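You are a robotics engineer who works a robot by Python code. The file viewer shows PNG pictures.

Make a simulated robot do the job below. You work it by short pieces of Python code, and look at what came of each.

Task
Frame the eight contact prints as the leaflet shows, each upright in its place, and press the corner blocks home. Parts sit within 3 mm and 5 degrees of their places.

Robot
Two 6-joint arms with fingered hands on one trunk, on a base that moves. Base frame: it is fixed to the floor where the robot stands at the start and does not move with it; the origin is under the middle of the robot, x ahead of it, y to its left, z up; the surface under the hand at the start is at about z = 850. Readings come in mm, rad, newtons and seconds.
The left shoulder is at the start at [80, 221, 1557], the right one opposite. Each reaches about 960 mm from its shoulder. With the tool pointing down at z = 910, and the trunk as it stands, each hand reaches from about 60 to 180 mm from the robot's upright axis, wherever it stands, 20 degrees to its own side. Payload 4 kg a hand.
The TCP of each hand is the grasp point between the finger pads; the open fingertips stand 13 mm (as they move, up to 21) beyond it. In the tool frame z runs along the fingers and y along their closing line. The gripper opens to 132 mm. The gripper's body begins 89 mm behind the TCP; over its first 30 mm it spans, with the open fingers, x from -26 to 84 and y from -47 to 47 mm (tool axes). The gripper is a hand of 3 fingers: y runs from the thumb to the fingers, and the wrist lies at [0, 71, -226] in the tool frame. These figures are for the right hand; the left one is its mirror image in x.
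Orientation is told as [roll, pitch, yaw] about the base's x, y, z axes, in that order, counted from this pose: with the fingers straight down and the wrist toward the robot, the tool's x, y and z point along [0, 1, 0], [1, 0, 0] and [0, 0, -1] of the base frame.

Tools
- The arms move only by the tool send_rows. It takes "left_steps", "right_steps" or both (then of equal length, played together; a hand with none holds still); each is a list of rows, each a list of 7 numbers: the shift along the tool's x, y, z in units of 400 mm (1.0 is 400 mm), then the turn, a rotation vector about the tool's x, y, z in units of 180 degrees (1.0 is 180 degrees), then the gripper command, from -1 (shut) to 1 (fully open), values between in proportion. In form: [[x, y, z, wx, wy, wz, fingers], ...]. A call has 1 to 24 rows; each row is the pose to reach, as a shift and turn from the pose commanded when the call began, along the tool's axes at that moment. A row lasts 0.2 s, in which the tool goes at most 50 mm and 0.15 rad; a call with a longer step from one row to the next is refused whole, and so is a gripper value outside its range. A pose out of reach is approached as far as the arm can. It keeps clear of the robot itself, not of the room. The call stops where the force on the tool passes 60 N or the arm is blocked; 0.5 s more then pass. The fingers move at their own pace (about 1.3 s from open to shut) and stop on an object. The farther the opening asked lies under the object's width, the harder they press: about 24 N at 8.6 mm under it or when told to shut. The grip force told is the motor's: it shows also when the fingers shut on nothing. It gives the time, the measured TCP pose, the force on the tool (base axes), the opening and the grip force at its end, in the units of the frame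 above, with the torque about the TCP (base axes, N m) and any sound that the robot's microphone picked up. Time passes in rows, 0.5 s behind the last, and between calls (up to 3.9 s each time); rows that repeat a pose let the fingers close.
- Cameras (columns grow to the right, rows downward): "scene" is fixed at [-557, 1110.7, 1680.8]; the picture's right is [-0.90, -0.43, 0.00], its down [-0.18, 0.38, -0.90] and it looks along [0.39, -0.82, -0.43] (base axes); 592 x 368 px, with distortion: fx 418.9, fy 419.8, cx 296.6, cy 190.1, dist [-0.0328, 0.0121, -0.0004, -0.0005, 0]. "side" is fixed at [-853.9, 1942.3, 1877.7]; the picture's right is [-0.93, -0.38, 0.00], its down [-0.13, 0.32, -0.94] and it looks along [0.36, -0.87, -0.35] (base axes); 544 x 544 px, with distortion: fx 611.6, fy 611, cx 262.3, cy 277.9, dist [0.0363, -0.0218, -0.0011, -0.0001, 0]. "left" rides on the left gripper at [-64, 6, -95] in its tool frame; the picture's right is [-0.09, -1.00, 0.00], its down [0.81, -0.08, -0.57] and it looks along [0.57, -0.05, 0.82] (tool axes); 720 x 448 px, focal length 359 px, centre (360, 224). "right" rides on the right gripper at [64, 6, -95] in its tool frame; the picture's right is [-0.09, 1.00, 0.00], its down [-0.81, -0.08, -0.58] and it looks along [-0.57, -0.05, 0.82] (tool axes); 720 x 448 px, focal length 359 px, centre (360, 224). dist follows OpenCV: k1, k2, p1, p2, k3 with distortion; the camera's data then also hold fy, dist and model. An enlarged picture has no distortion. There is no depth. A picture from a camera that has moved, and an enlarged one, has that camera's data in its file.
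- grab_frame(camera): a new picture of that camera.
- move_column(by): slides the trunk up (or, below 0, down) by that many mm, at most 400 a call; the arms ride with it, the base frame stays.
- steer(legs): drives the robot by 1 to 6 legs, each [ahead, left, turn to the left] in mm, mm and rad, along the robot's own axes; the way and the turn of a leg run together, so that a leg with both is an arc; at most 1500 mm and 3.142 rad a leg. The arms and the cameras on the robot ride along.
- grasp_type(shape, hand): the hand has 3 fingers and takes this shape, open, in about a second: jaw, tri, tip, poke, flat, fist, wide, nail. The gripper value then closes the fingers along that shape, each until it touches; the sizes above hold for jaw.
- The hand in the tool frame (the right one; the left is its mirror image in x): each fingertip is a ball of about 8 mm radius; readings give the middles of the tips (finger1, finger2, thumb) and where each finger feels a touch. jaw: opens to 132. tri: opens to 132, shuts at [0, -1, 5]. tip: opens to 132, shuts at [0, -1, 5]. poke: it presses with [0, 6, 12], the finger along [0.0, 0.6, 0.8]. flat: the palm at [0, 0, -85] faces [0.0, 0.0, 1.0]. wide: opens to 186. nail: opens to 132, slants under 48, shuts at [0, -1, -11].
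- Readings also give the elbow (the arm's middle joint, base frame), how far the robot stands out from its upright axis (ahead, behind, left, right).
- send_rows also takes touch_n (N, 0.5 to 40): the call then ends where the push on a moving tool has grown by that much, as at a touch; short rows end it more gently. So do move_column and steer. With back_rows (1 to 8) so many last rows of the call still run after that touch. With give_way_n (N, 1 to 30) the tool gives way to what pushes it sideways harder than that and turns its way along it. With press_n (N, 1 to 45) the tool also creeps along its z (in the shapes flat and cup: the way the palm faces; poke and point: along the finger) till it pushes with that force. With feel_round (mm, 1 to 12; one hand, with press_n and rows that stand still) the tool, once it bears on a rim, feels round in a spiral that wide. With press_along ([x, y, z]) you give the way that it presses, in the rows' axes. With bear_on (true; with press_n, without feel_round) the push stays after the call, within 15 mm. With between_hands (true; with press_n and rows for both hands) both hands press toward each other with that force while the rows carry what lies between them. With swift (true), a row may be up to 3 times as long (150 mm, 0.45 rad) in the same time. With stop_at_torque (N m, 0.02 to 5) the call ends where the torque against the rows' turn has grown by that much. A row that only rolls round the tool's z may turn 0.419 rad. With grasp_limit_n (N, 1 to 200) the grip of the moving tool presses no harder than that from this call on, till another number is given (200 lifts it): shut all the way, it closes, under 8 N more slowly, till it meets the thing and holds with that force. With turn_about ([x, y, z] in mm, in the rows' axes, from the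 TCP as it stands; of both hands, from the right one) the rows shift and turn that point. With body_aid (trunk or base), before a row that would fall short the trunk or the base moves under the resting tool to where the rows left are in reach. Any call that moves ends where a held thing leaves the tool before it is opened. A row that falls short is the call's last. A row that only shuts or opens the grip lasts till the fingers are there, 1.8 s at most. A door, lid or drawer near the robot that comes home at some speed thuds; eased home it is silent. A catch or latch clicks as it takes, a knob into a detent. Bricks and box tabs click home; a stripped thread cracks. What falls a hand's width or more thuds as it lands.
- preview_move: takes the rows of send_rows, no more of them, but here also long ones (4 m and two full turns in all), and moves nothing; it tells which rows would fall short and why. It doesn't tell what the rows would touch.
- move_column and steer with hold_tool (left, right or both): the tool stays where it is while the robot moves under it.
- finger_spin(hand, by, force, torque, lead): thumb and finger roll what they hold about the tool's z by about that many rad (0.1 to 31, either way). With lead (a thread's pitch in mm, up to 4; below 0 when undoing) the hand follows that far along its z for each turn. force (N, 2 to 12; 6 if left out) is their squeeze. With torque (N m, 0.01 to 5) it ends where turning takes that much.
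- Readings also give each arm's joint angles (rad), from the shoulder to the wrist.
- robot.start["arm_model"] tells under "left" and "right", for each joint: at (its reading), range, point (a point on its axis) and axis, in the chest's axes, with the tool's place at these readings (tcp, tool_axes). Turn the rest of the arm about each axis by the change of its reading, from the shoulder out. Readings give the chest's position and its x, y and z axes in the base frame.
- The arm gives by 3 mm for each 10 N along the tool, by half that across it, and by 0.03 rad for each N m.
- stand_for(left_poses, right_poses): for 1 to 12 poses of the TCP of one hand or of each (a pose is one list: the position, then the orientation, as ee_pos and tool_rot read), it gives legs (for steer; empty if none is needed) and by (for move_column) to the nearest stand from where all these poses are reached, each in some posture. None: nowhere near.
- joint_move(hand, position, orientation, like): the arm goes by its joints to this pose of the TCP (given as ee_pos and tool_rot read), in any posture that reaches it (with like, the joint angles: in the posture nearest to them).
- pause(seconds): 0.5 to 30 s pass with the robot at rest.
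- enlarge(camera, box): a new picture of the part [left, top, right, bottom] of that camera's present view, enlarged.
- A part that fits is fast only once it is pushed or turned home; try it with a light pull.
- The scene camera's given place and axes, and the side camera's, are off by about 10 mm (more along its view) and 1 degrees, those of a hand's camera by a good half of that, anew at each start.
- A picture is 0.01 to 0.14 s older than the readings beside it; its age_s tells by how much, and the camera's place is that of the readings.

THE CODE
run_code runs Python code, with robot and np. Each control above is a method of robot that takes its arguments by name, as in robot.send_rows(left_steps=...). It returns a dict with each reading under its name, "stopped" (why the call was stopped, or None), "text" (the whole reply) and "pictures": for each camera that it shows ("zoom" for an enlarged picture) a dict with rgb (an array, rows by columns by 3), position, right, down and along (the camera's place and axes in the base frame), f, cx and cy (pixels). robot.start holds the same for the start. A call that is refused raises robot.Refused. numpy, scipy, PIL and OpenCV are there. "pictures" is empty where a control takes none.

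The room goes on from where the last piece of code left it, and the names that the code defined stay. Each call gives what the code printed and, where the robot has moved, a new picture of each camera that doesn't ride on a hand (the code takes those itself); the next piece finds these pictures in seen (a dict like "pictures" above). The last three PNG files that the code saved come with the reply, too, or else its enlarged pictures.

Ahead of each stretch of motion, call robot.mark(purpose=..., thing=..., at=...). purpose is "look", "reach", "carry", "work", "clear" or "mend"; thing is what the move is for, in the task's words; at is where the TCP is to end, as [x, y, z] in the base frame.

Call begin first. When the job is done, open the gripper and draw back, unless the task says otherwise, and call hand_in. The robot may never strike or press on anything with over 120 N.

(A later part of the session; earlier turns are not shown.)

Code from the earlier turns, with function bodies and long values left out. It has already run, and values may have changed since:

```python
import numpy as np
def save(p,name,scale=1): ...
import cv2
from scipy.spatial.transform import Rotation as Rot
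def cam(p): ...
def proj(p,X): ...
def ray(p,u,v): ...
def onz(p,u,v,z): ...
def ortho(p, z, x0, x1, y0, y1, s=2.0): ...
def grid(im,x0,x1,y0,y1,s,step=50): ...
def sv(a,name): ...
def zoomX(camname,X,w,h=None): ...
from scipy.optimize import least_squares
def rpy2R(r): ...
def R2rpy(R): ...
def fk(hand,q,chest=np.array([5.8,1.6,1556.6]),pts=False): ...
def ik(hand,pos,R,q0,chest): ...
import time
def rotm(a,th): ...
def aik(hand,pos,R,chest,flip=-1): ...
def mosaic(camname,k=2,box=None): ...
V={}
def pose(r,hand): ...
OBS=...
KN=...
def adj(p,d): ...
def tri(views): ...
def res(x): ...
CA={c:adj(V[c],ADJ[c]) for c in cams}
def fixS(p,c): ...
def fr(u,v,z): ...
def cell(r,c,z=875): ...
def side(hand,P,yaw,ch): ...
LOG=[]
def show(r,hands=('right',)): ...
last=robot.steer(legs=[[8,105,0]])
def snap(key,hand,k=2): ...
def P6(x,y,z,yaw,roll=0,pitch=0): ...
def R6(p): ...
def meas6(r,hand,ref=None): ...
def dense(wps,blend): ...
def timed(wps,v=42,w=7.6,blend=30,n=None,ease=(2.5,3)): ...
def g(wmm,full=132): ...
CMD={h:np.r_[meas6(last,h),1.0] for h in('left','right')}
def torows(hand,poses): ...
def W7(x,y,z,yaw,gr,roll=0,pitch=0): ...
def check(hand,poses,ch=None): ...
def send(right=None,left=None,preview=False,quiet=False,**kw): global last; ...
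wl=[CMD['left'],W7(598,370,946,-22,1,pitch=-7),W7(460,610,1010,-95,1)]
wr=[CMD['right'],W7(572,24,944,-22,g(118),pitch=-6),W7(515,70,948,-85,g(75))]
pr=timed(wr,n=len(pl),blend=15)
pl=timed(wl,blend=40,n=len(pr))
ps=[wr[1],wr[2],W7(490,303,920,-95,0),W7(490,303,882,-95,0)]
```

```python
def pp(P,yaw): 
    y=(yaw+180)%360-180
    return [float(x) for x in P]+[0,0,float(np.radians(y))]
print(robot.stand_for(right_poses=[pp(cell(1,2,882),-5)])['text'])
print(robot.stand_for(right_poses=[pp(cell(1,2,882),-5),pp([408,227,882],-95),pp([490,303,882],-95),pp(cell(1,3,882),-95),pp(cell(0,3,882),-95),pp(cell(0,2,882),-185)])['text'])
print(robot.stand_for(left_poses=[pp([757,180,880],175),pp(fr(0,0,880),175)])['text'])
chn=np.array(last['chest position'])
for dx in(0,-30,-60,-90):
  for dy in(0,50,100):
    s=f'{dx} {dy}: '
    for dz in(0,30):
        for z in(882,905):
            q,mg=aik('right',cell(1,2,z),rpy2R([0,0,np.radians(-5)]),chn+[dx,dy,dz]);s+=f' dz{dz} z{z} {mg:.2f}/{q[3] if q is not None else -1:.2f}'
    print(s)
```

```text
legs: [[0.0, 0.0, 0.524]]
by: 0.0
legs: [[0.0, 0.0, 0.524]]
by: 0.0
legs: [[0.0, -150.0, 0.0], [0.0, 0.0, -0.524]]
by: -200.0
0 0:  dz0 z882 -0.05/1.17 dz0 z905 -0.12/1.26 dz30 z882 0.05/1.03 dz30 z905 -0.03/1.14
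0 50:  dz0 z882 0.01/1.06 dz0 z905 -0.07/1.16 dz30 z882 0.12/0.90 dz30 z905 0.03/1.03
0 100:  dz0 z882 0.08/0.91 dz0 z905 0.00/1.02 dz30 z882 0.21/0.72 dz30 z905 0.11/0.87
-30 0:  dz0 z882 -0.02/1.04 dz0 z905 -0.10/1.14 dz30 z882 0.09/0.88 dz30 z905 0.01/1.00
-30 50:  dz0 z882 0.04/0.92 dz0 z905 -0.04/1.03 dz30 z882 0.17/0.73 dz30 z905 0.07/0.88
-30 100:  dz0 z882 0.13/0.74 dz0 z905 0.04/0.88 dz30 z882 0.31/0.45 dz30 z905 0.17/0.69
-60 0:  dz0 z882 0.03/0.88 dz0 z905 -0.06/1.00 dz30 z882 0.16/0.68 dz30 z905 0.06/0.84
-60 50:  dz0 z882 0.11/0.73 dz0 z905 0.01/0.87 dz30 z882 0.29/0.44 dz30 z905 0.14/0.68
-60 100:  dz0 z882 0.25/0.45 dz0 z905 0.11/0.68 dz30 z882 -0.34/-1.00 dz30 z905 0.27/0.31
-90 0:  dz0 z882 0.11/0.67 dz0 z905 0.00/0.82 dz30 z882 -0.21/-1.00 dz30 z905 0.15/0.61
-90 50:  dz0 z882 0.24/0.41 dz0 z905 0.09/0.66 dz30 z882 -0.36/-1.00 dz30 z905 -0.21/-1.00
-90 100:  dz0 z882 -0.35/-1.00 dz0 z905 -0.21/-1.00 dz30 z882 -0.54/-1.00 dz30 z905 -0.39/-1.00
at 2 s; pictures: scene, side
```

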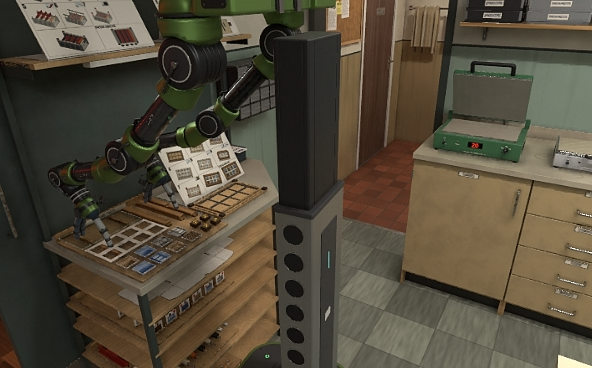

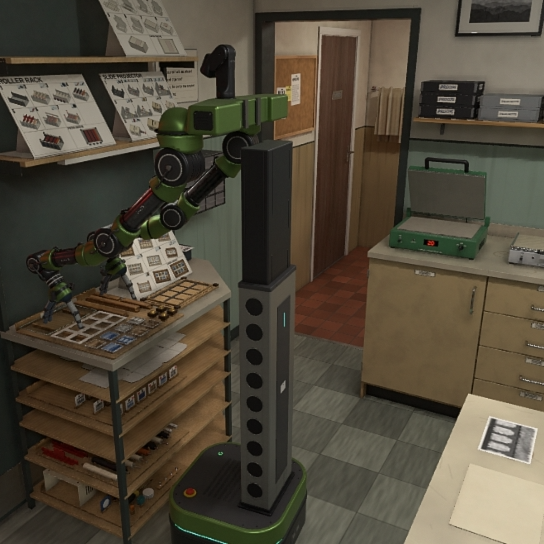

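```python
def jpath(hand,start,end,n=60,bump=None):
    ch=np.array(last['chest position'])
    qa,_=aik(hand,start[:3],R6(start),ch);qb,_=aik(hand,end[:3],R6(end),ch);out=[];prev=start[5]
    for t in np.linspace(0,1,n):
        q=qa+(qb-qa)*t
        if bump is not None:q=q+np.array(bump)*4*t*(1-t)
        p,R=fk(hand,q,ch);a=np.degrees(R2rpy(R));a[2]+=360*np.round((prev-a[2])/360);prev=a[2]
        out.append(np.r_[p,a,start[6]+(end[6]-start[6])*t])
    out=np.array(out);t=np.linspace(0,1,n)[:,None]
    return out+(start-out[0])*(1-t)+(end-out[-1])*t
def retime(D,v=42,w=7.6,n=None,ease=(2.5,3)):
    d=np.diff(D,axis=0)
    ang=np.array([np.degrees(Rot.from_matrix(R6(a).T@R6(b)).magnitude()) for a,b in zip(D[:-1],D[1:])])
    c=np.maximum(np.linalg.norm(d[:,:3],axis=1)/v,ang/w)+1e-9
    s=np.r_[0,np.cumsum(c)];L=s[-1]
    def prof(N):
        k=np.arange(N)+.5;return np.minimum(1,np.minimum(k/ease[0] if ease[0] else 1,(N-k)/ease[1] if ease[1] else 1))*np.ones(N)
    N=1
    while prof(N).sum()<L:N+=1
    if n:N=max(N,n)
    sp=np.cumsum(prof(N));sp*=L/sp[-1]
    return np.stack([np.interp(sp,s,D[:,j]) for j in range(D.shape[1])],-1)
Dl=jpath('left',CMD['left'],W7(460,610,1010,-95,1));Dr=jpath('right',CMD['right'],W7(515,70,948,-85,g(75)))
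pl=retime(Dl);pr=retime(Dr,n=len(pl));pl=retime(Dl,n=len(pr))
print(np.round(pl,1));print(np.round(pr,1));print(check('left',pl));print(check('right',pr))
send(right=pr,left=pl,preview=True)
```

```text
[[ 610.3  325.6  941.7   -0.7   -0.6   -1.     1. ]
 [ 616.5  334.4  939.4   -2.4   -3.3   -4.1    1. ]
 [ 624.5  349.8  937.2   -4.6   -7.7   -9.6    1. ]
 [ 629.5  366.3  937.    -5.6  -12.   -15.5    1. ]
 [ 631.2  383.8  938.3   -5.6  -15.8  -22.     1. ]
 [ 629.3  402.3  941.    -4.6  -19.   -29.     1. ]
 [ 623.9  421.6  944.6   -2.8  -21.1  -36.7    1. ]
 [ 614.9  441.8  949.    -0.5  -22.2  -44.7    1. ]
 [ 602.6  462.8  954.     1.9  -22.   -52.7    1. ]
 [ 587.1  484.6  959.7    4.1  -20.6  -60.6    1. ]
 [ 568.8  507.   966.     5.6  -18.1  -68.1    1. ]
 [ 548.   529.8  973.3    6.2  -14.7  -75.     1. ]
 [ 525.   553.   981.8    5.8  -10.8  -81.3    1. ]
 [ 500.2  576.1  991.7    4.3   -6.5  -87.1    1. ]
 [ 478.2  595.1 1001.3    2.2   -2.9  -91.6    1. ]
 [ 464.6  606.3 1007.8    0.6   -0.7  -94.1    1. ]
 [ 460.   610.  1010.     0.     0.   -95.     1. ]]
[[591.8   9.7 940.9  -0.3  -0.4  -1.2   1. ]
 [593.7  11.  937.6  -0.9  -2.1  -4.5   1. ]
 [595.7  13.1 933.   -1.6  -4.5 -10.1   0.9]
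 [596.3  15.3 929.5  -1.8  -6.7 -15.8   0.8]
 [595.4  17.6 926.9  -1.6  -8.5 -21.8   0.8]
 [593.2  20.1 925.2  -1.2  -9.9 -27.9   0.7]
 [589.6  22.9 924.3  -0.5 -10.8 -34.1   0.6]
 [584.6  26.2 924.2   0.2 -11.2 -40.4   0.6]
 [578.4  29.9 924.8   1.  -11.1 -46.7   0.5]
 [571.1  34.2 926.    1.7 -10.4 -52.9   0.5]
 [562.7  39.2 928.1   2.2  -9.3 -59.1   0.4]
 [553.3  44.8 930.9   2.4  -7.8 -65.1   0.3]
 [543.2  51.1 934.6   2.3  -5.9 -71.    0.3]
 [532.3  58.2 939.2   1.7  -3.7 -76.7   0.2]
 [522.8  64.6 943.8   0.9  -1.7 -81.4   0.2]
 [517.   68.6 946.9   0.2  -0.4 -84.1   0.1]
 [515.   70.  948.    0.    0.  -85.    0.1]]
0.02/0.6 0.04/0.64 0.09/0.72 0.13/0.8 0.17/0.87 0.22/0.95 0.26/1.03 0.3/1.11 0.35/1.19 0.39/1.27 0.44/1.35 0.48/1.42 0.52/1.5 0.56/1.58 0.6/1.64 0.62/1.68 0.62/1.69
0.02/0.63 0.04/0.67 0.08/0.72 0.12/0.78 0.15/0.84 0.19/0.9 0.22/0.96 0.26/1.01 0.29/1.07 0.33/1.13 0.36/1.18 0.4/1.24 0.43/1.29 0.47/1.35 0.5/1.4 0.51/1.42 0.52/1.43
every row is in reach
left fingertips at the last pose, as now bent (base frame): [[440.0, 538.0, 1005.0], [464.0, 535.0, 1005.0], [465.0, 685.0, 1006.0]]
right fingertips at the last pose, as now bent (base frame): [[532.0, -3.0, 944.0], [508.0, -5.0, 944.0], [507.0, 144.0, 945.0]]
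at 2 s; pictures: scene, side
```

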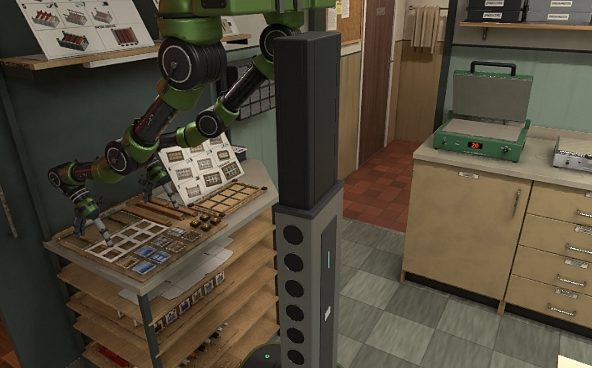

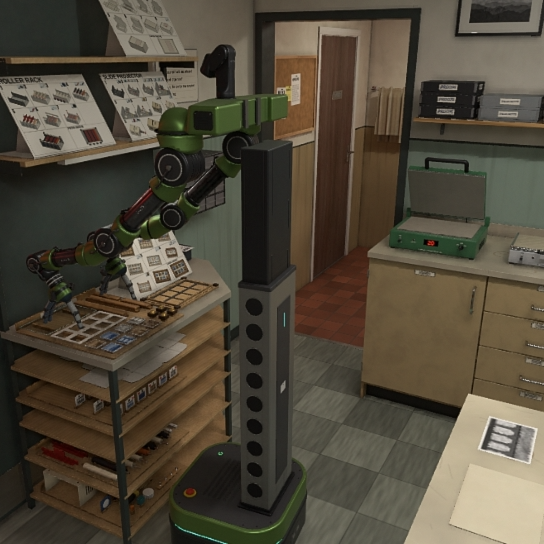

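```python
Dr=jpath('right',CMD['right'],W7(515,70,948,-85,g(75)),bump=[0,0.04,0,-0.02,0,0,0]);pr=retime(Dr,n=len(pl))
print(np.round(pr[:,2]),len(pr))
robot.mark(purpose='reach',thing='blue pier print',at=[515,70,948])
send(right=pr,left=pl)
save(snap('R2','right'),'r.png')
```

```text
[942. 941. 940. 939. 939. 939. 939. 939. 939. 939. 940. 940. 942. 944. 946. 947. 948.] 17
right meas-cmd [-0.2   0.1   2.1  -0.11  0.    0.32]
left meas-cmd [-1.    1.    0.3   0.11 -0.23 -0.17]
t 6.7 stopped None chest [10.1, 103.1, 1557.0] base [4.5, 98.2, 0.002]
  right [514.8, 70.1, 950.1] [ -0.11   0.   -84.68] F [0.0, -0.5, 0.1] M [0.01, -0.06, -0.02] w 75.2 gf 0.2
   tips [[12.1, 46.2, 5.3], [-12.1, 45.6, 4.7], [-0.3, -46.0, 3.6]] q [-0.267, 0.173, 0.0, 1.457, 0.688, -1.503, 1.74]
  left [459.0, 611.0, 1010.3] [  0.11  -0.23 -95.17] F [0.2, -0.4, -0.1] M [0.01, 0.02, 0.0] w 132.0 gf 0.0
   tips [[-11.7, 74.2, 5.0], [12.0, 74.3, 5.2], [0.3, -75.3, 4.0]] q [0.539, 0.12, 0.0, 1.7, -0.552, -1.395, -2.22]
  * left joints allow a turn about the tool's z of [0.698, -1.047]
  * right joints allow a turn about the tool's z of [1.047, -0.873]
R2 cam in tool [ 62.13   5.9  -94.82] [-0.0944  0.9955 -0.0006] [-0.5711 -0.0537  0.8192]
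at 7 s; pictures: scene, side, r.png
```

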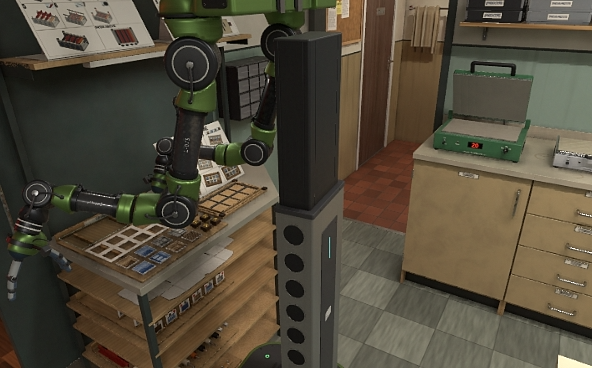

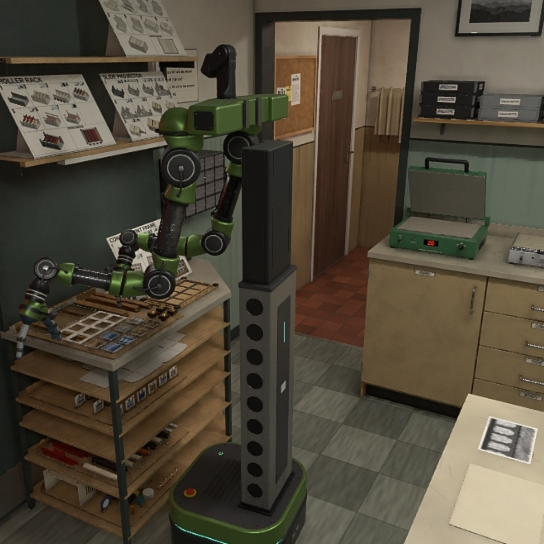

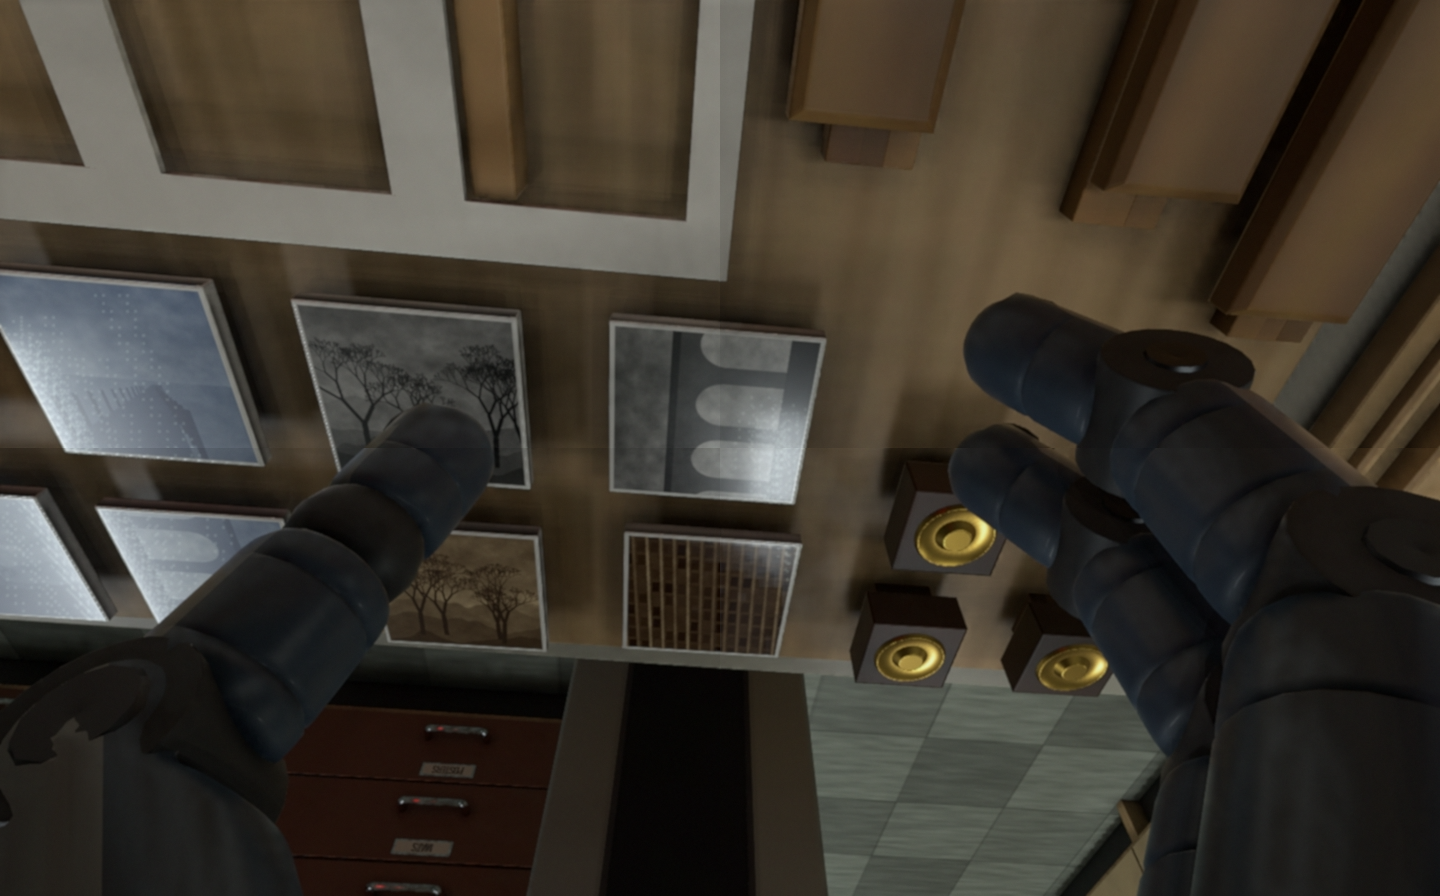

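```python
def add(view,d):
    for n,uv in d.items(): OBS.setdefault(n,{})[view]=uv
add('R2',{'mat_nr':(726,279),'w13_nr':(686,219),'w13_nl':(465,200),'ga_fl':(610,320),'ga_fr':(825,339),'ga_nr':(794,503),'ga_nl':(610,491),'gt_fl':(292,298),'gt_fr':(518,316),'gt_nr':(530,489),
'bs_fr':(204,286),'bs_nr':(263,466),'bs_nl':(65,451),'fa_fl':(624,531),'fa_fr':(802,543),'fa_nr':(777,656),'fa_nl':(623,648),'st_fr':(541,532),'st_nr':(546,651),'st_nl':(389,641),
'ba_fl':(96,507),'ba_fr':(284,518),'bm_fr':(36,495),'bm_nr':(108,620),'kFL':(957,538),'kNL':(910,660),'kNR':(1072,668),'bFL_nr':(992,574),
'A_fnl':(826,162),'A_fnr':(912,169),'B_fnl':(1073,220),'B_fnr':(1150,228),'s1_fnr':(1301,341),'s1_fnl':(1228,336)})
add('R1',{'mat_nr':(269,26),'mat_fr':(1050,25),'gl_nr':(1115,24),'ga_fr':(258,171),'kFL':(75,386),'bFL_nr':(50,434),'A_fnr':(471,224),'A_fnl':(453,133),'B_fnl':(473,378),'B_fnr':(484,442),
's1_fnl':(423,525),'s1_fnr':(437,573),'h_fl':(687,682),'leaf_bl':(786,638),'c00_fr':(641,775),'c00_nr':(508,774),'c01_fr':(649,851),'c01_nr':(536,850),'c10_fr':(478,773),'c11_fr':(508,849),'pFL_fr':(730,691)})
add('R0',{'s1_fnl':(305,184),'s1_fnr':(331,270),'c00_fr':(619,612),'c00_nr':(452,612),'c01_fr':(631,726),'c01_nr':(486,724),'c10_fr':(415,611),'c11_fr':(454,724),'pFL_fr':(726,467)})
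add('L1',{'mat_fl':(385,238),'mat_nl':(1012,342),'gl_nl':(325,227),'ss_fl':(1075,320),'ss_nl':(1285,356),'ss_fr':(1201,66),'bm_fl':(1367,346)})
add('S0',{'mat_fr':(623,530),'gl_nr':(610,524),'ga_fl':(761,608),'ga_fr':(821,573),'ga_nr':(883,595),'ga_nl':(824,632),'fa_fl':(847,634),'fa_fr':(909,597),'fa_nr':(971,621),'fa_nl':(911,660),
'gt_fr':(734,628),'gt_nr':(795,651),'bs_nl':(628,755),'st_fr':(818,658),'st_nr':(884,682),'st_nl':(818,724),'ba_fr':(723,717),'bm_fr':(628,777),'bm_fl':(551,825),'bm_nl':(618,856),'ss_nr':(598,773),'ba_nl':(720,789),'ba_nr':(791,745),'st_fl':(754,698),'gt_nl':(730,692),
'kFL':(931,548),'kNL':(993,569),'kNR':(1048,532),'kFR':(987,513)})
add('D0',{'ga_fl':(752,609),'ga_fr':(806,579),'ga_nr':(873,594),'ga_nl':(820,626),'fa_fl':(845,628),'fa_fr':(898,597),'fa_nr':(964,614),'fa_nl':(914,645),'bm_fl':(604,775),'bm_nl':(673,795),'ss_nr':(635,733),'ba_nl':(755,745),'ba_nr':(815,711),'st_fl':(767,679),'gt_nl':(741,673),
'kFL':(912,554),'kNL':(979,570),'kNR':(1028,541),'kFR':(961,526)})
MN={}
for h,sg in(('right',1),('left',-1)):
    al=np.array([-0.5716*sg,-0.0523,0.8189]);al/=np.linalg.norm(al);ri=np.array([-0.0912,0.9958*sg,0.]);ri-=al*(ri@al);ri/=np.linalg.norm(ri)
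    MN[h]=(np.array([64.*sg,6,-95]),np.stack([ri,np.cross(al,ri),al],1))
def Cmat(p):
    u,_,vt=np.linalg.svd(np.stack([p['right'],p['down'],p['along']],1));return u@vt
def toolfromcam(p):
    t,Rm=MN[p['cam']];Rt=Cmat(p)@Rm.T;return p['position']-Rt@t,Rt
def camfrom(p,T,Rt,mo):
    t,Rm=MN[p['cam']];C=Rt@Rot.from_rotvec(mo[3:]).as_matrix()@Rm;q=dict(p)
    q['position']=T+Rt@(t+mo[:3]);q['right'],q['down'],q['along']=C.T;return q
PRN=['ss','bs','gt','ga','bm','ba','st','fa']
def BA(sc=(0.7,0.002),sr=(0.7,0.002),verbose=True,extra=None):
    names=[n for n in OBS if len(OBS[n])>1]
    hv=sorted({c for n in names for c in OBS[n] if c[0] in 'LR'});fv=['S0','D0']
    base={c:toolfromcam(V[c]) for c in hv}
    X0=np.array([tri([(CA.get(c,V[c]),uv) for c,uv in OBS[n].items()]) for n in names])
    o1=24;o2=o1+6*len(hv);ix={n:i for i,n in enumerate(names)}
    byv={c:([ix[n] for n in names if c in OBS[n]],np.array([OBS[n][c] for n in names if c in OBS[n]],float)) for c in hv+fv}
    def unpack(x):
        C={c:adj(V[c],x[6*i:6*i+6]) for i,c in enumerate(fv)};mo={'left':x[12:18],'right':x[18:24]};TP={}
        for i,c in enumerate(hv):
            d=x[o1+6*i:o1+6*i+6];T=base[c][0]+d[:3];Rt=Rot.from_rotvec(d[3:]).as_matrix()@base[c][1]
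            TP[c]=(T,Rt);C[c]=camfrom(V[c],T,Rt,mo[V[c]['cam']])
        return C,mo,TP,x[o2:].reshape(-1,3)
    def res(x):
        C,mo,TP,X=unpack(x);r=[]
        for c,(ii,uv) in byv.items():
            w=np.array([3 if names[i] in KN else 1.2 for i in ii])[:,None]
            r.append(((proj(C[c],X[ii])-uv)/w).ravel())
        for n in KN:r.append((X[ix[n]]-KN[n])/2)
        for i in(0,1):r+=[x[6*i:6*i+3]/10,x[6*i+3:6*i+6]/.015]
        for m in mo.values():r+=[m[:3]/4,m[3:]/.008]
        for i,c in enumerate(hv):
            d=x[o1+6*i:o1+6*i+6];r+=[d[:3]/sc[0],d[3:]/sc[1],(TP[c][0]-V[c]['T'])/sr[0],Rot.from_matrix(TP[c][1]@V[c]['Rt'].T).as_rotvec()/sr[1]]
        for grp in([n for n in names if n[:2] in PRN and n[2]=='_'],[n for n in names if n[:2]=='h_'],[n for n in names if n[:3]=='mat' or n[0]=='w'],[n for n in names if n[0]=='k'],[n for n in names if n[0]=='c'],[n for n in names if n[-4:-1]=='_fn']):
            z=X[[ix[n] for n in grp],2];r.append((z-z.mean())/.15)
        if extra:r.append(extra(X,ix,C,mo,TP))
        return np.concatenate(r)
    s=least_squares(res,np.r_[np.zeros(o2),X0.ravel()],x_scale='jac',loss='soft_l1',f_scale=1.5,max_nfev=25)
    C,mo,TP,X=unpack(s.x)
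    if verbose:
        cov=np.linalg.inv(s.jac.T@s.jac);sd=np.sqrt(np.diag(cov))
        print('cost',s.cost,len(s.fun));print('mount L',np.round(mo['left'],4),'\nmount R',np.round(mo['right'],4),'\n sd',np.round(sd[18:24],4))
        for i,c in enumerate(hv):print(c,'vs cam',np.round(s.x[o1+6*i:o1+6*i+6]*[1,1,1,1e3,1e3,1e3],1),'vs read',np.round(TP[c][0]-V[c]['T'],1),np.round(1e3*Rot.from_matrix(TP[c][1]@V[c]['Rt'].T).as_rotvec(),1))
        for c,(ii,uv) in byv.items():
            e=np.linalg.norm(proj(C[c],X[ii])-uv,axis=1);print(c,round(np.median(e),2),[(names[i],round(v,1)) for i,v in zip(ii,e) if v>2.5])
    return C,mo,TP,dict(zip(names,X))
t=time.time();C,MO,TP,X=BA();print(time.time()-t)
for n in sorted(X):print(n,np.round(X[n],1),end='; ')
```

```text
cost 286.13143854307043 540
mount L [ 0.811  -1.028   1.5113  0.0005  0.0011  0.0059] 
mount R [ 0.0274  0.1473  1.2425 -0.0005  0.0004 -0.0013] 
 sd [0.8327 0.7135 1.5419 0.0024 0.0035 0.0032]
L0 vs cam [-1.3  0.6  0.  -0.4 -0.5 -2.8] vs read [-0.6  3.1 -0.3] [ 0.2 -2.7 -0.6]
L1 vs cam [ 0.1 -0.1 -0.9  0.5  0.6 -0.4] vs read [-0.4  2.2 -1.9] [ 0.  -0.5 -1.1]
R0 vs cam [-0.4  0.5 -1.   1.7  0.6 -1. ] vs read [-1.2  0.8 -1. ] [1.5 0.6 0.4]
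R1 vs cam [ 0.1  0.5  0.  -3.7 -0.3  0.1] vs read [ 0.1 -0.6  0.7] [-4.2  0.1  0.1]
R2 vs cam [-0.2 -0.5 -1.3 -0.1  0.2  2.8] vs read [-2.  -0.5 -1.5] [-0.7 -0.4 -0.5]
L0 1.52 [('ss_fl', np.float64(2.7)), ('ss_fr', np.float64(4.1)), ('ss_nl', np.float64(2.9)), ('bs_fr', np.float64(2.6))]
L1 0.88 []
R0 1.13 []
R1 1.45 [('h_fl', np.float64(4.8)), ('c00_nr', np.float64(2.6)), ('c01_nr', np.float64(2.6)), ('c10_fr', np.float64(3.2))]
R2 0.84 [('bm_nr', np.float64(3.0)), ('bFL_nr', np.float64(3.0))]
S0 2.14 [('mat_nl', np.float64(4.0)), ('mat_fl', np.float64(8.2)), ('mat_nr', np.float64(2.7)), ('ss_fl', np.float64(3.5)), ('ss_fr', np.float64(2.8)), ('ba_fl', np.float64(3.1)), ('gl_nl', np.float64(5.2)), ('gl_fl', np.float64(4.7)), ('h_fl', np.float64(2.7)), ('h_fr', np.float64(3.7)), ('h_nr', np.float64(5.3)), ('leaf_bl', np.float64(2.7)), ('leaf_br', np.float64(2.7)), ('leaf7', np.float64(4.3)), ('wall_tr', np.float64(3.0)), ('ga_fr', np.float64(3.8)), ('ga_nr', np.float64(3.1)), ('fa_fl', np.float64(2.7)), ('kNR', np.float64(2.5)), ('mat_fr', np.float64(5.7)), ('bm_nl', np.float64(2.7))]
D0 1.94 [('ss_nl', np.float64(4.2)), ('bs_fr', np.float64(2.7)), ('gl_nl', np.float64(3.3)), ('gl_fl', np.float64(6.7)), ('h_fl', np.float64(3.6)), ('h_nl', np.float64(5.5)), ('h_fr', np.float64(2.6)), ('h_nr', np.float64(3.4)), ('leaf_bl', np.float64(4.3)), ('tab_nl', np.float64(2.8)), ('wall_tl', np.float64(13.5)), ('wall_tr', np.float64(7.7)), ('Rthumb', np.float64(3.3)), ('Lf2', np.float64(3.1)), ('Rf1', np.float64(2.8)), ('kNR', np.float64(2.9)), ('bm_fl', np.float64(3.0)), ('bm_nl', np.float64(3.9))]
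14.220293998718262
A_fnl [537.1  45.  872. ]; A_fnr [535.4  25.4 872. ]; B_fnl [524.  -14.4 872. ]; B_fnr [521.7 -33.8 872. ]; Lf2 [674.6 231.8 937.2]; Lthumb [524.9 221.1 937.7]; Rf1 [658.2 -82.1 937.4]; Rthumb [508.7 -93.3 938.8]; bFL_nr [423.6 -11.2 889.5]; ba_fl [435.8 259.2 873.2]; ba_fr [432.  203.5 873.1]; ba_nl [382.9 262.5 873.1]; ba_nr [375.8 209.7 873.1]; bm_fl [443.7 330.2 873.1]; bm_fr [440.5 275.1 873.1]; bm_nl [389.6 335.8 873.1]; bm_nr [384.  280.7 873.1]; bs_fl [512.1 252.5 873.1]; bs_fr [507.9 196.6 873.1]; bs_nl [456.8 257.9 873.1]; bs_nr [451.7 202.2 873.1]; c00_fr [ 540.1 -202.6  873.7]; c00_nr [ 485.8 -197.7  873.7]; c01_fr [ 533.9 -264.7  873.7]; c01_nr [ 480.8 -258.8  873.7]; c10_fr [ 473.9 -196.1  873.7]; c11_fr [ 468.7 -257.5  873.7]; fa_fl [426.6  98.8 873.1]; fa_fr [421.6  42.9 873.1]; fa_nl [371.1 103.5 873.1]; fa_nr [366.8  48.4 873.1]; ga_fl [498.4  97.1 873.2]; ga_fr [493.2  41.6 873.2]; ga_nl [442.7 101.9 873.1]; ga_nr [438.2  46.5 873.1]; gl_fl [840.  306.2 873. ]; gl_nl [694.8 320.3 875.9]; gl_nr [673.3  52.6 873.2]; gt_fl [504.2 176.1 873.2]; gt_fr [499.4 120.6 873.1]; gt_nl [449.4 180.7 873.1]; gt_nr [443.5 126.  873.1]; h_fl [ 565.7 -141.7  872.8]; h_fr [ 536.2 -430.   872.5]; h_nl [ 397.7 -123.9  872.7]; h_nr [ 364.7 -411.9  873. ]; kFL [434.7   0.  885.9]; kFR [430.1 -53.1 885.9]; kNL [380.6   5.3 885.9]; kNR [376.3 -50.4 885.9]; leaf7 [ 648.4 -154.2  937.9]; leaf_bl [ 602.3 -137.7  861. ]; leaf_br [ 546.  -533.2  866.3]; mat_fl [681.4 321.1 877.2]; mat_fr [659.1  54.1 877.2]; mat_nl [535.  334.5 877.3]; mat_nr [510.6  67.8 877.3]; pFL_fr [ 580.7 -143.6  878.7]; s1_fnl [494.2 -63.3 872. ]; s1_fnr [492.2 -83.1 872. ]; ss_fl [519.3 329.6 873.1]; ss_fr [514.8 273.4 873. ]; ss_nl [463.1 334.8 873.1]; ss_nr [459.  279.3 873.1]; st_fl [430.5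 180.3 873.1]; st_fr [426.3 125.2 873.1]; st_nl [375.1 186.  873.2]; st_nr [369.8 131.3 873.1]; tab_nl [365.3 374.5 847.3]; tray_nl [382.2 347.7 855.7]; tray_nr [334.3 -72.6 861.8]; wall_tl [868.1 298.8 877.3]; wall_tr [ 828.1 -142.4  877.3];
at 7 s; pictures: none, as the robot has not moved
```

```python
OBS['twall_tl']=OBS.pop('wall_tl');OBS['twall_tr']=OBS.pop('wall_tr')
import inspect
_ls=least_squares
def least_squares(f,x0,**k):
    if k.get('loss')=='soft_l1':
        s=_ls(f,x0,x_scale='jac',max_nfev=15);k['max_nfev']=15;return _ls(f,s.x,**k)
    return _ls(f,x0,**k)
t=time.time();C,MO,TP,X=BA();print(time.time()-t)
for n in sorted(X):print(n,np.round(X[n],1),end='; ')
```

```text
cost 119.39354803982071 538
mount L [ 1.44   -3.5197  3.8864 -0.0087  0.0065  0.0077] 
mount R [ 0.8886  1.3307  5.6444  0.0041 -0.0063 -0.0072] 
 sd [0.7747 0.6808 1.5122 0.002  0.0031 0.0032]
L0 vs cam [-0.7 -1.1  0.6 -0.2  1.4 -1.7] vs read [0.1 1.5 0.3] [ 0.4 -0.8  0.5]
L1 vs cam [ 0.5 -1.3 -0.1  0.3  0.   0.6] vs read [-0.   1.1 -1.1] [-0.1 -1.1 -0.1]
R0 vs cam [ 0.3 -0.2 -0.1  0.3 -0.  -0.2] vs read [-0.5  0.1 -0.2] [ 0.1 -0.1  1.2]
R1 vs cam [ 0.1  0.6 -0.2 -0.2 -0.2  0.6] vs read [ 0.1 -0.4  0.5] [-0.6  0.3  0.6]
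R2 vs cam [ 0.9 -0.   0.   0.4  0.3  0.3] vs read [-0.9  0.  -0.2] [-0.2 -0.3 -2.9]
L0 1.05 [('ss_fr', np.float64(4.1))]
L1 0.84 []
R0 0.64 []
R1 1.0 [('c01_nr', np.float64(3.8))]
R2 0.66 [('bFL_nr', np.float64(2.5))]
S0 1.03 [('mat_fl', np.float64(2.6)), ('ba_fl', np.float64(2.5)), ('leaf_bl', np.float64(4.5)), ('Lf2', np.float64(2.6)), ('ga_fl', np.float64(2.6))]
D0 1.1 [('ss_nl', np.float64(2.8)), ('bs_fr', np.float64(2.5)), ('h_fl', np.float64(5.4)), ('leaf_bl', np.float64(4.6))]
6.944429636001587
A_fnl [537.4  44.5 866.8]; A_fnr [535.8  24.7 866.8]; B_fnl [524.4 -15.6 866.8]; B_fnr [522.2 -35.2 866.8]; Lf2 [675.1 232.5 937. ]; Lthumb [525.1 221.3 937.4]; Rf1 [658.8 -81.6 936.9]; Rthumb [508.9 -93.1 938.3]; bFL_nr [426.2 -11.3 887.9]; ba_fl [436.5 258.5 872. ]; ba_fr [432.7 202.8 871.9]; ba_nl [383.3 262.  871.9]; ba_nr [376.2 209.  871.9]; bm_fl [445.  330.  871.9]; bm_fr [440.9 274.6 871.9]; bm_nl [390.1 335.6 871.9]; bm_nr [385.  279.9 871.9]; bs_fl [512.3 252.1 872. ]; bs_fr [508.4 196.1 871.9]; bs_nl [457.4 257.2 871.9]; bs_nr [452.6 201.7 871.9]; c00_fr [ 540.1 -212.6  864.2]; c00_nr [ 483.3 -207.9  864.2]; c01_fr [ 533.9 -278.3  864.2]; c01_nr [ 478.  -272.8  864.2]; c10_fr [ 470.8 -206.4  864.2]; c11_fr [ 465.3 -271.5  864.2]; fa_fl [427.8  98.  872. ]; fa_fr [422.9  42.2 871.9]; fa_nl [371.9 102.7 871.9]; fa_nr [367.9  47.5 871.9]; ga_fl [499.8  96.6 872. ]; ga_fr [495.2  41.4 872. ]; ga_nl [443.9 101.2 872. ]; ga_nr [439.8  46.  871.9]; gl_fl [838.7 310.  874.6]; gl_nl [694.6 320.7 875.2]; gl_nr [670.7  54.1 875.3]; gt_fl [504.7 175.7 872. ]; gt_fr [500.6 119.9 871.9]; gt_nl [450.1 180.2 871.9]; gt_nr [444.7 125.3 871.9]; h_fl [ 567.4 -143.   869.9]; h_fr [ 539.7 -432.8  869.9]; h_nl [ 398.8 -126.6  869.8]; h_nr [ 368.5 -416.4  869.9]; kFL [436.4  -0.5 883.7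]; kFR [432.2 -55.7 883.7]; kNL [381.5   4.3 883.7]; kNR [377.5 -51.5 883.7]; leaf7 [ 649.4 -151.7  937.1]; leaf_bl [ 604.2 -139.1  856.9]; leaf_br [ 559.4 -552.1  855.7]; mat_fl [681.3 321.8 875.7]; mat_fr [658.4  55.1 875.7]; mat_nl [534.7 334.6 875.8]; mat_nr [512.2  67.4 875.7]; pFL_fr [ 582.2 -148.9  870.7]; s1_fnl [494.3 -65.4 866.8]; s1_fnr [492.4 -85.4 866.8]; ss_fl [519.3 329.6 872. ]; ss_fr [515.1 273.7 871.9]; ss_nl [463.9 334.5 872. ]; ss_nr [459.7 279.1 871.9]; st_fl [431.1 179.8 871.9]; st_fr [427.4 124.4 871.9]; st_nl [375.4 185.3 872. ]; st_nr [370.3 130.5 871.9]; tab_nl [363.1 376.9 848.5]; tray_nl [380.6 349.4 856.4]; tray_nr [337.9 -78.3 857.6]; twall_tl [853.8 311.2 889.9]; twall_tr [ 816.7 -127.6  886.3];
at 7 s; pictures: none, as the robot has not moved
```

```python
def sil(p,Xc,r,n=120):
    d=Xc-p['position'];D=np.linalg.norm(d);d=d/D;a=np.cross(d,[0,0,1.]);a/=np.linalg.norm(a);b=np.cross(d,a)
    t=np.linspace(0,2*np.pi,n);c=p['position']+d*(D-r*r/D);rr=r*np.sqrt(1-r*r/D/D)
    return proj(p,c+rr*(np.outer(np.cos(t),a)+np.outer(np.sin(t),b)))
def crop(im,c,hw,k,polys=(),gam=0.6,col=(255,255,0)):
    M=np.array([[k,0,k*(hw-c[0])],[0,k,k*(hw-c[1])]],float)
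    o=cv2.warpAffine(im,M,(int(2*hw*k),int(2*hw*k)),flags=cv2.INTER_CUBIC);o=(255*(o/255.)**gam).astype(np.uint8)
    for pl_ in polys:
        q=(np.array(pl_)-c+hw)*k;cv2.polylines(o,[np.round(q*16).astype(np.int32)],False,col,1,cv2.LINE_AA,4)
    return o
rows=[]
for key in('R1','R2'):
    p=C[key];T,Rt=TP[key];row=[]
    for tp in V[key]['tips']:
        Xc=T+Rt@tp;row.append(crop(p['rgb'],proj(p,Xc)[0],80,3,[sil(p,Xc,8)]))
    rows.append(np.hstack(row))
sv(np.vstack(rows),'o1.png')
```

```text
at 7 s; pictures: o1.png
```

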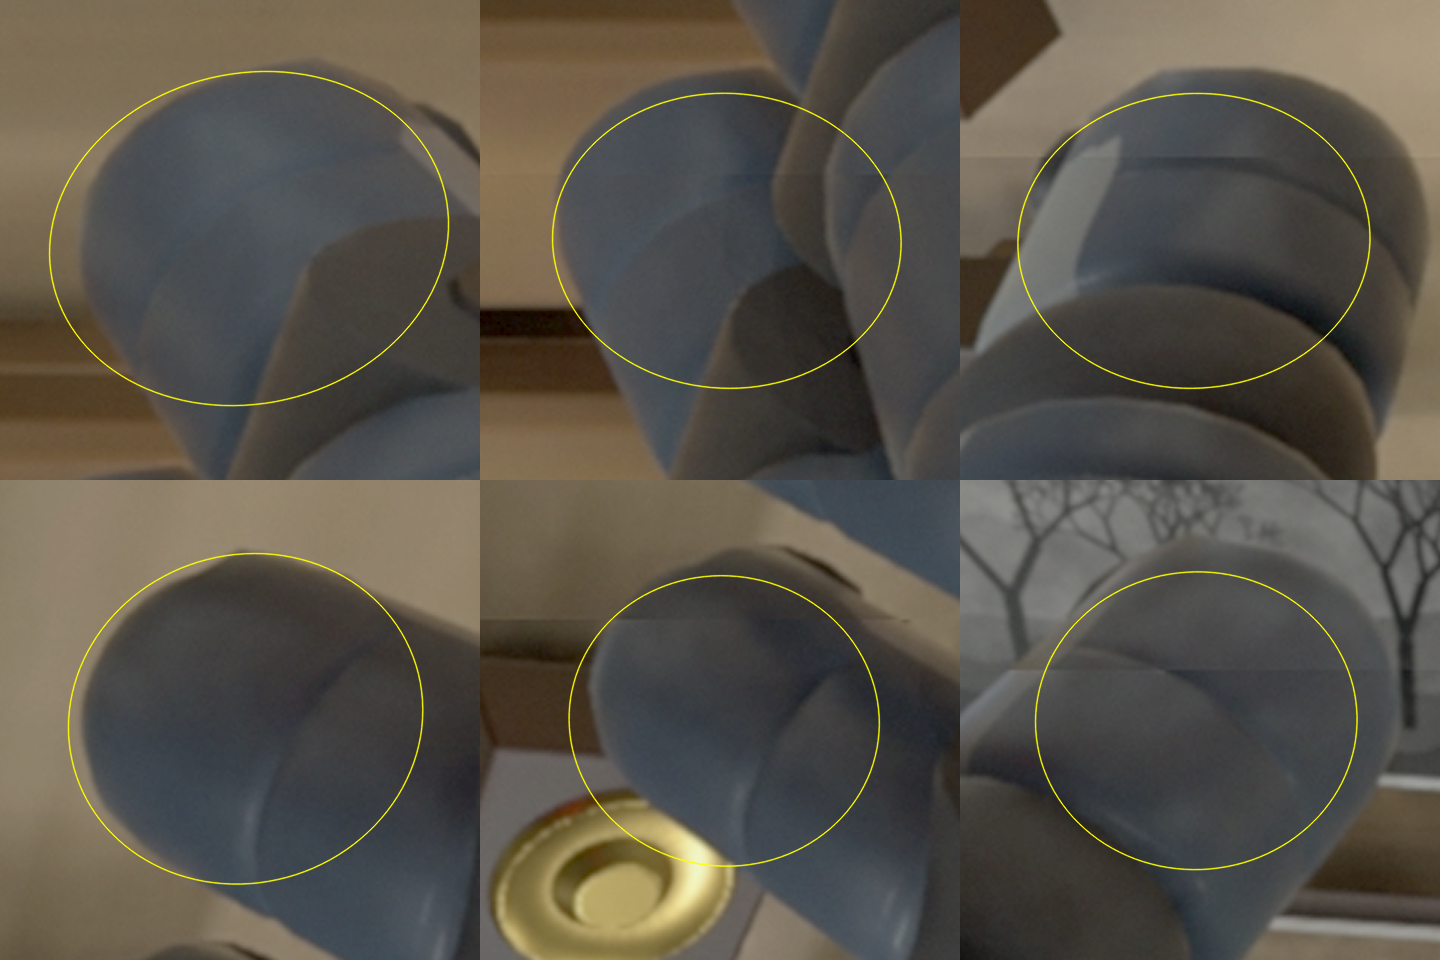

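```python
TIPU=[]
for key,offs in(('R1',(10.7,2.5,19)),('R2',(4.7,7.3,13.7))):
    p=C[key];T,Rt=TP[key]
    for j,(tp,o) in enumerate(zip(V[key]['tips'],offs)):
        s_=sil(p,T+Rt@tp,8)[:,0];TIPU.append((key,j,(s_.max() if j==2 else s_.min())+o))
def extra(X,ix,C,mo,TP):
    r=[]
    for key,j,u in TIPU:
        T,Rt=TP[key];s_=sil(C[key],T+Rt@V[key]['tips'][j],9 if j==2 else 8,61)[:,0]
        r.append(((s_.max() if j==2 else s_.min())-u)/3.5)
    return np.array(r)
del OBS['c01_nr']['R1'];del OBS['ss_fr']['L0'];del OBS['h_fl']['D0']
C,MO,TP,X=BA(extra=extra)
def prc(n):
    P=np.array([X[n+'_'+k] for k in('fl','fr','nr','nl')]);c=P.mean(0)
    u=(P[0]+P[1]-P[2]-P[3])[:2]/2;v=(P[0]+P[3]-P[1]-P[2])[:2]/2
    return c,np.degrees((np.arctan2(u[1],u[0])+np.arctan2(-v[0],v[1]))/2),np.linalg.norm(u),np.linalg.norm(v)
for n in PRN:print(n,*[np.round(a,1) for a in prc(n)])
c=prc('bs')[0]
pr=retime(dense([CMD['right'],W7(c[0]+6,c[1]-25,925,-94.8,g(62)),W7(c[0],c[1],904,-94.8,g(62))],30))
robot.mark(purpose='reach',thing='blue pier print',at=[float(c[0]),float(c[1]),875])
send(right=pr)
save(snap('R3','right'),'r.png')
```

```text
cost 107.3688875621446 535
mount L [ 1.8622 -3.7727  3.3636 -0.0088  0.0064  0.0106] 
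mount R [ 1.3458  0.3937  5.2821  0.0036 -0.0076 -0.0045] 
 sd [0.7387 0.4147 0.8581 0.002  0.0031 0.0029]
L0 vs cam [-0.7 -1.1  0.5 -0.   1.5 -1.2] vs read [0.  1.4 0.2] [ 0.6 -0.7  1. ]
L1 vs cam [ 0.5 -1.2  0.   0.1 -0.1  0.2] vs read [ 0.   1.1 -1. ] [-0.3 -1.2 -0.5]
R0 vs cam [ 0.4 -0.1 -0.1  0.1 -0.  -0.6] vs read [-0.5  0.2 -0.1] [-0.  -0.1  0.8]
R1 vs cam [ 0.4  0.8 -0.2 -0.1 -0.3  1. ] vs read [ 0.4 -0.2  0.5] [-0.5  0.2  0.9]
R2 vs cam [ 0.3 -0.3  0.   0.3  0.3  0.5] vs read [-1.5 -0.3 -0.2] [-0.2 -0.3 -2.7]
L0 0.94 []
L1 0.62 []
R0 0.49 []
R1 0.87 [('c11_fr', np.float64(2.8))]
R2 0.65 [('bFL_nr', np.float64(2.6))]
S0 1.06 [('mat_fl', np.float64(2.5)), ('leaf_bl', np.float64(4.2)), ('Lf2', np.float64(2.8)), ('ga_fl', np.float64(2.6))]
D0 1.03 [('ss_nl', np.float64(2.7)), ('leaf_bl', np.float64(4.0)), ('leaf7', np.float64(2.9))]
ss [489.4 305.  872.5] -5.0 55.4 55.7
bs [482.7 227.4 872.5] -5.2 55.6 55.9
gt [474.8 151.1 872.5] -5.1 55.6 55.5
ga [469.2  72.1 872.5] -4.8 55.8 55.3
bm [415.3 305.9 872.4] -5.1 55.6 55.9
ba [407.1 234.  872.5] -5.6 55.2 54.6
st [400.8 156.  872.5] -5.4 56.7 55.2
fa [397.2  73.6 872.5] -5.0 55.7 55.6
right meas-cmd [-0.39  0.69 -0.9  -0.06  0.    0.09]
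t 8.4 stopped None chest [9.7, 103.8, 1556.2] base [4.5, 98.2, 0.002]
  right [482.3, 228.1, 903.1] [ -0.06   0.   -94.71] F [-0.1, -1.0, -0.4] M [-0.03, 0.01, 0.01] w 62.1 gf 0.0
   tips [[11.7, 38.9, 5.2], [-12.1, 39.1, 4.9], [-0.3, -40.0, 4.0]] q [-0.618, 0.278, 0.0, 1.182, 0.602, -1.051, 2.073]
  * right joints allow a turn about the tool's z of [0.698, -1.745]
R3 cam in tool [ 63.37   5.51 -95.16] [-0.0902  0.9959 -0.0008] [-0.5727 -0.0513  0.8182]
at 8 s; pictures: scene, side, r.png
```

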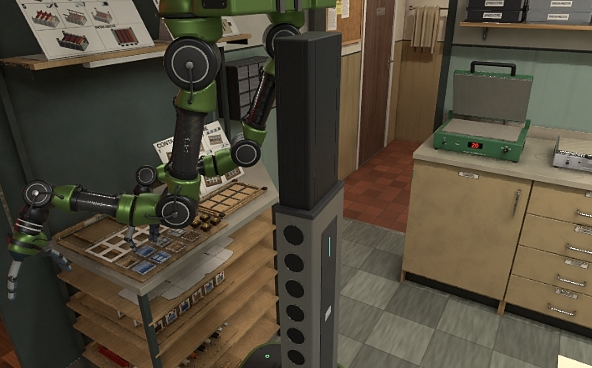

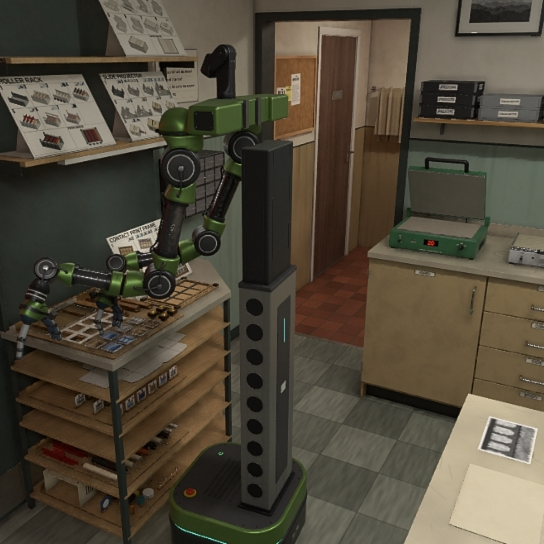

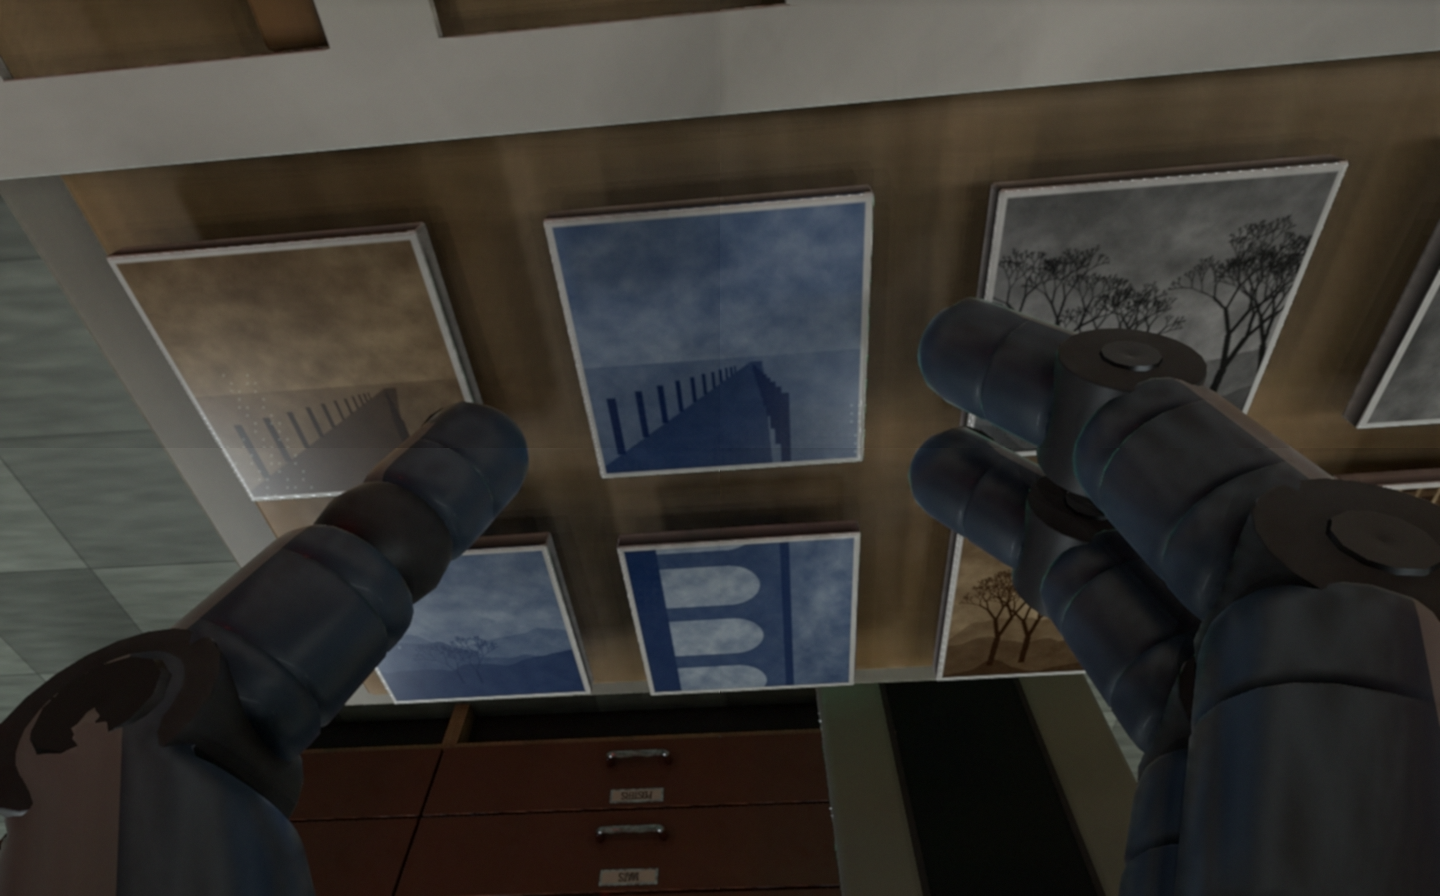

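```python
add('R3',{'bs_fl':(544,222),'bs_fr':(873,192),'bs_nr':(862,461),'bs_nl':(601,477),'ss_fl':(109,258),'ss_fr':(416,231),'ss_nl':(253,501),'gt_fl':(998,189),'gt_fr':(1347,162),'ga_nl':(1358,428),
'ba_fl':(618,547),'ba_fr':(859,532),'ba_nr':(854,684),'ba_nl':(651,695),'bm_fr':(546,545),'bm_nr':(588,694),'bm_nl':(395,703),'st_nl':(937,679)})
TIPU+=[('R3',0,919),('R3',1,910.5),('R3',2,528.5)]
V['R3']['cmd']=CMD['right'].copy();V['R2']['cmd']=W7(515,70,948,-85,0)
C,MO,TP,X=BA(extra=extra)
for n in PRN:print(n,*[np.round(a,1) for a in prc(n)])
for k in('R2','R3'):print(k,'fit',np.round(TP[k][0],2),np.round(np.degrees(R2rpy(TP[k][1])),2),'cmd',np.round(V[k]['cmd'],2))
T,Rt=TP['R3'];print('print in tool',np.round(Rt.T@(prc('bs')[0]-T),2))
p=zoomX('scene',[483,227,890],60);save(p,'z1.png',2)
```

```text
cost 121.52797344269189 586
mount L [ 2.729  -3.7089  4.1353 -0.0087  0.0049  0.0091] 
mount R [ 0.8233  0.2894  4.9849  0.0025 -0.0045 -0.0029] 
 sd [0.6093 0.3174 0.7641 0.0015 0.0023 0.0023]
L0 vs cam [-0.6 -1.1  0.6 -0.1  1.5 -1.2] vs read [0.1 1.4 0.3] [ 0.5 -0.7  1. ]
L1 vs cam [ 0.4 -1.2 -0.1  0.2 -0.   0.2] vs read [-0.1  1.2 -1.1] [-0.3 -1.2 -0.5]
R0 vs cam [ 0.3 -0.1 -0.3  0.2  0.  -0.6] vs read [-0.5  0.2 -0.3] [-0.  -0.   0.9]
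R1 vs cam [ 0.4  0.9 -0.3 -0.3 -0.4  0.9] vs read [ 0.5 -0.2  0.4] [-0.7  0.1  0.9]
R2 vs cam [ 0.2 -0.3 -0.3  0.4  0.3  1.6] vs read [-1.6 -0.2 -0.5] [-0.2 -0.3 -1.6]
R3 vs cam [ 0.4 -0.4  0.7  0.2 -1.  -1.4] vs read [-0.3  0.   0.9] [-0.3  0.4 -0.5]
L0 0.87 [('bs_fr', np.float64(2.7))]
L1 0.58 []
R0 0.52 []
R1 0.96 [('c11_fr', np.float64(2.8))]
R2 0.86 [('bFL_nr', np.float64(2.5))]
R3 0.61 []
S0 1.02 [('leaf_bl', np.float64(3.9)), ('ga_fl', np.float64(2.7))]
D0 1.14 [('ss_nl', np.float64(2.8)), ('bs_fr', np.float64(2.6)), ('leaf_bl', np.float64(3.8)), ('leaf7', np.float64(3.4)), ('bm_nl', np.float64(3.1))]
ss [489.3 305.5 871.5] -5.0 55.5 55.6
bs [482.5 227.9 871.5] -5.1 55.5 55.8
gt [474.5 151.5 871.5] -5.2 55.5 55.5
ga [468.9  72.2 871.5] -4.9 55.7 55.4
bm [414.9 306.3 871.5] -5.1 55.7 55.3
ba [406.7 234.4 871.5] -5.0 55.4 55.6
st [400.4 156.3 871.5] -5.5 56.6 55.3
fa [396.7  73.8 871.5] -5.0 55.7 55.7
R2 fit [513.2   69.91 949.57] [ -0.1   -0.01 -84.78] cmd [515.  70. 948.   0.   0. -85.   0.]
R3 fit [481.99 228.15 904.  ] [ -0.08  -0.02 -94.74] cmd [482.69 227.41 904.     0.     0.   -94.8   -0.06]
print in tool [ 0.55  0.23 32.51]
at 8 s; pictures: z1.png
```

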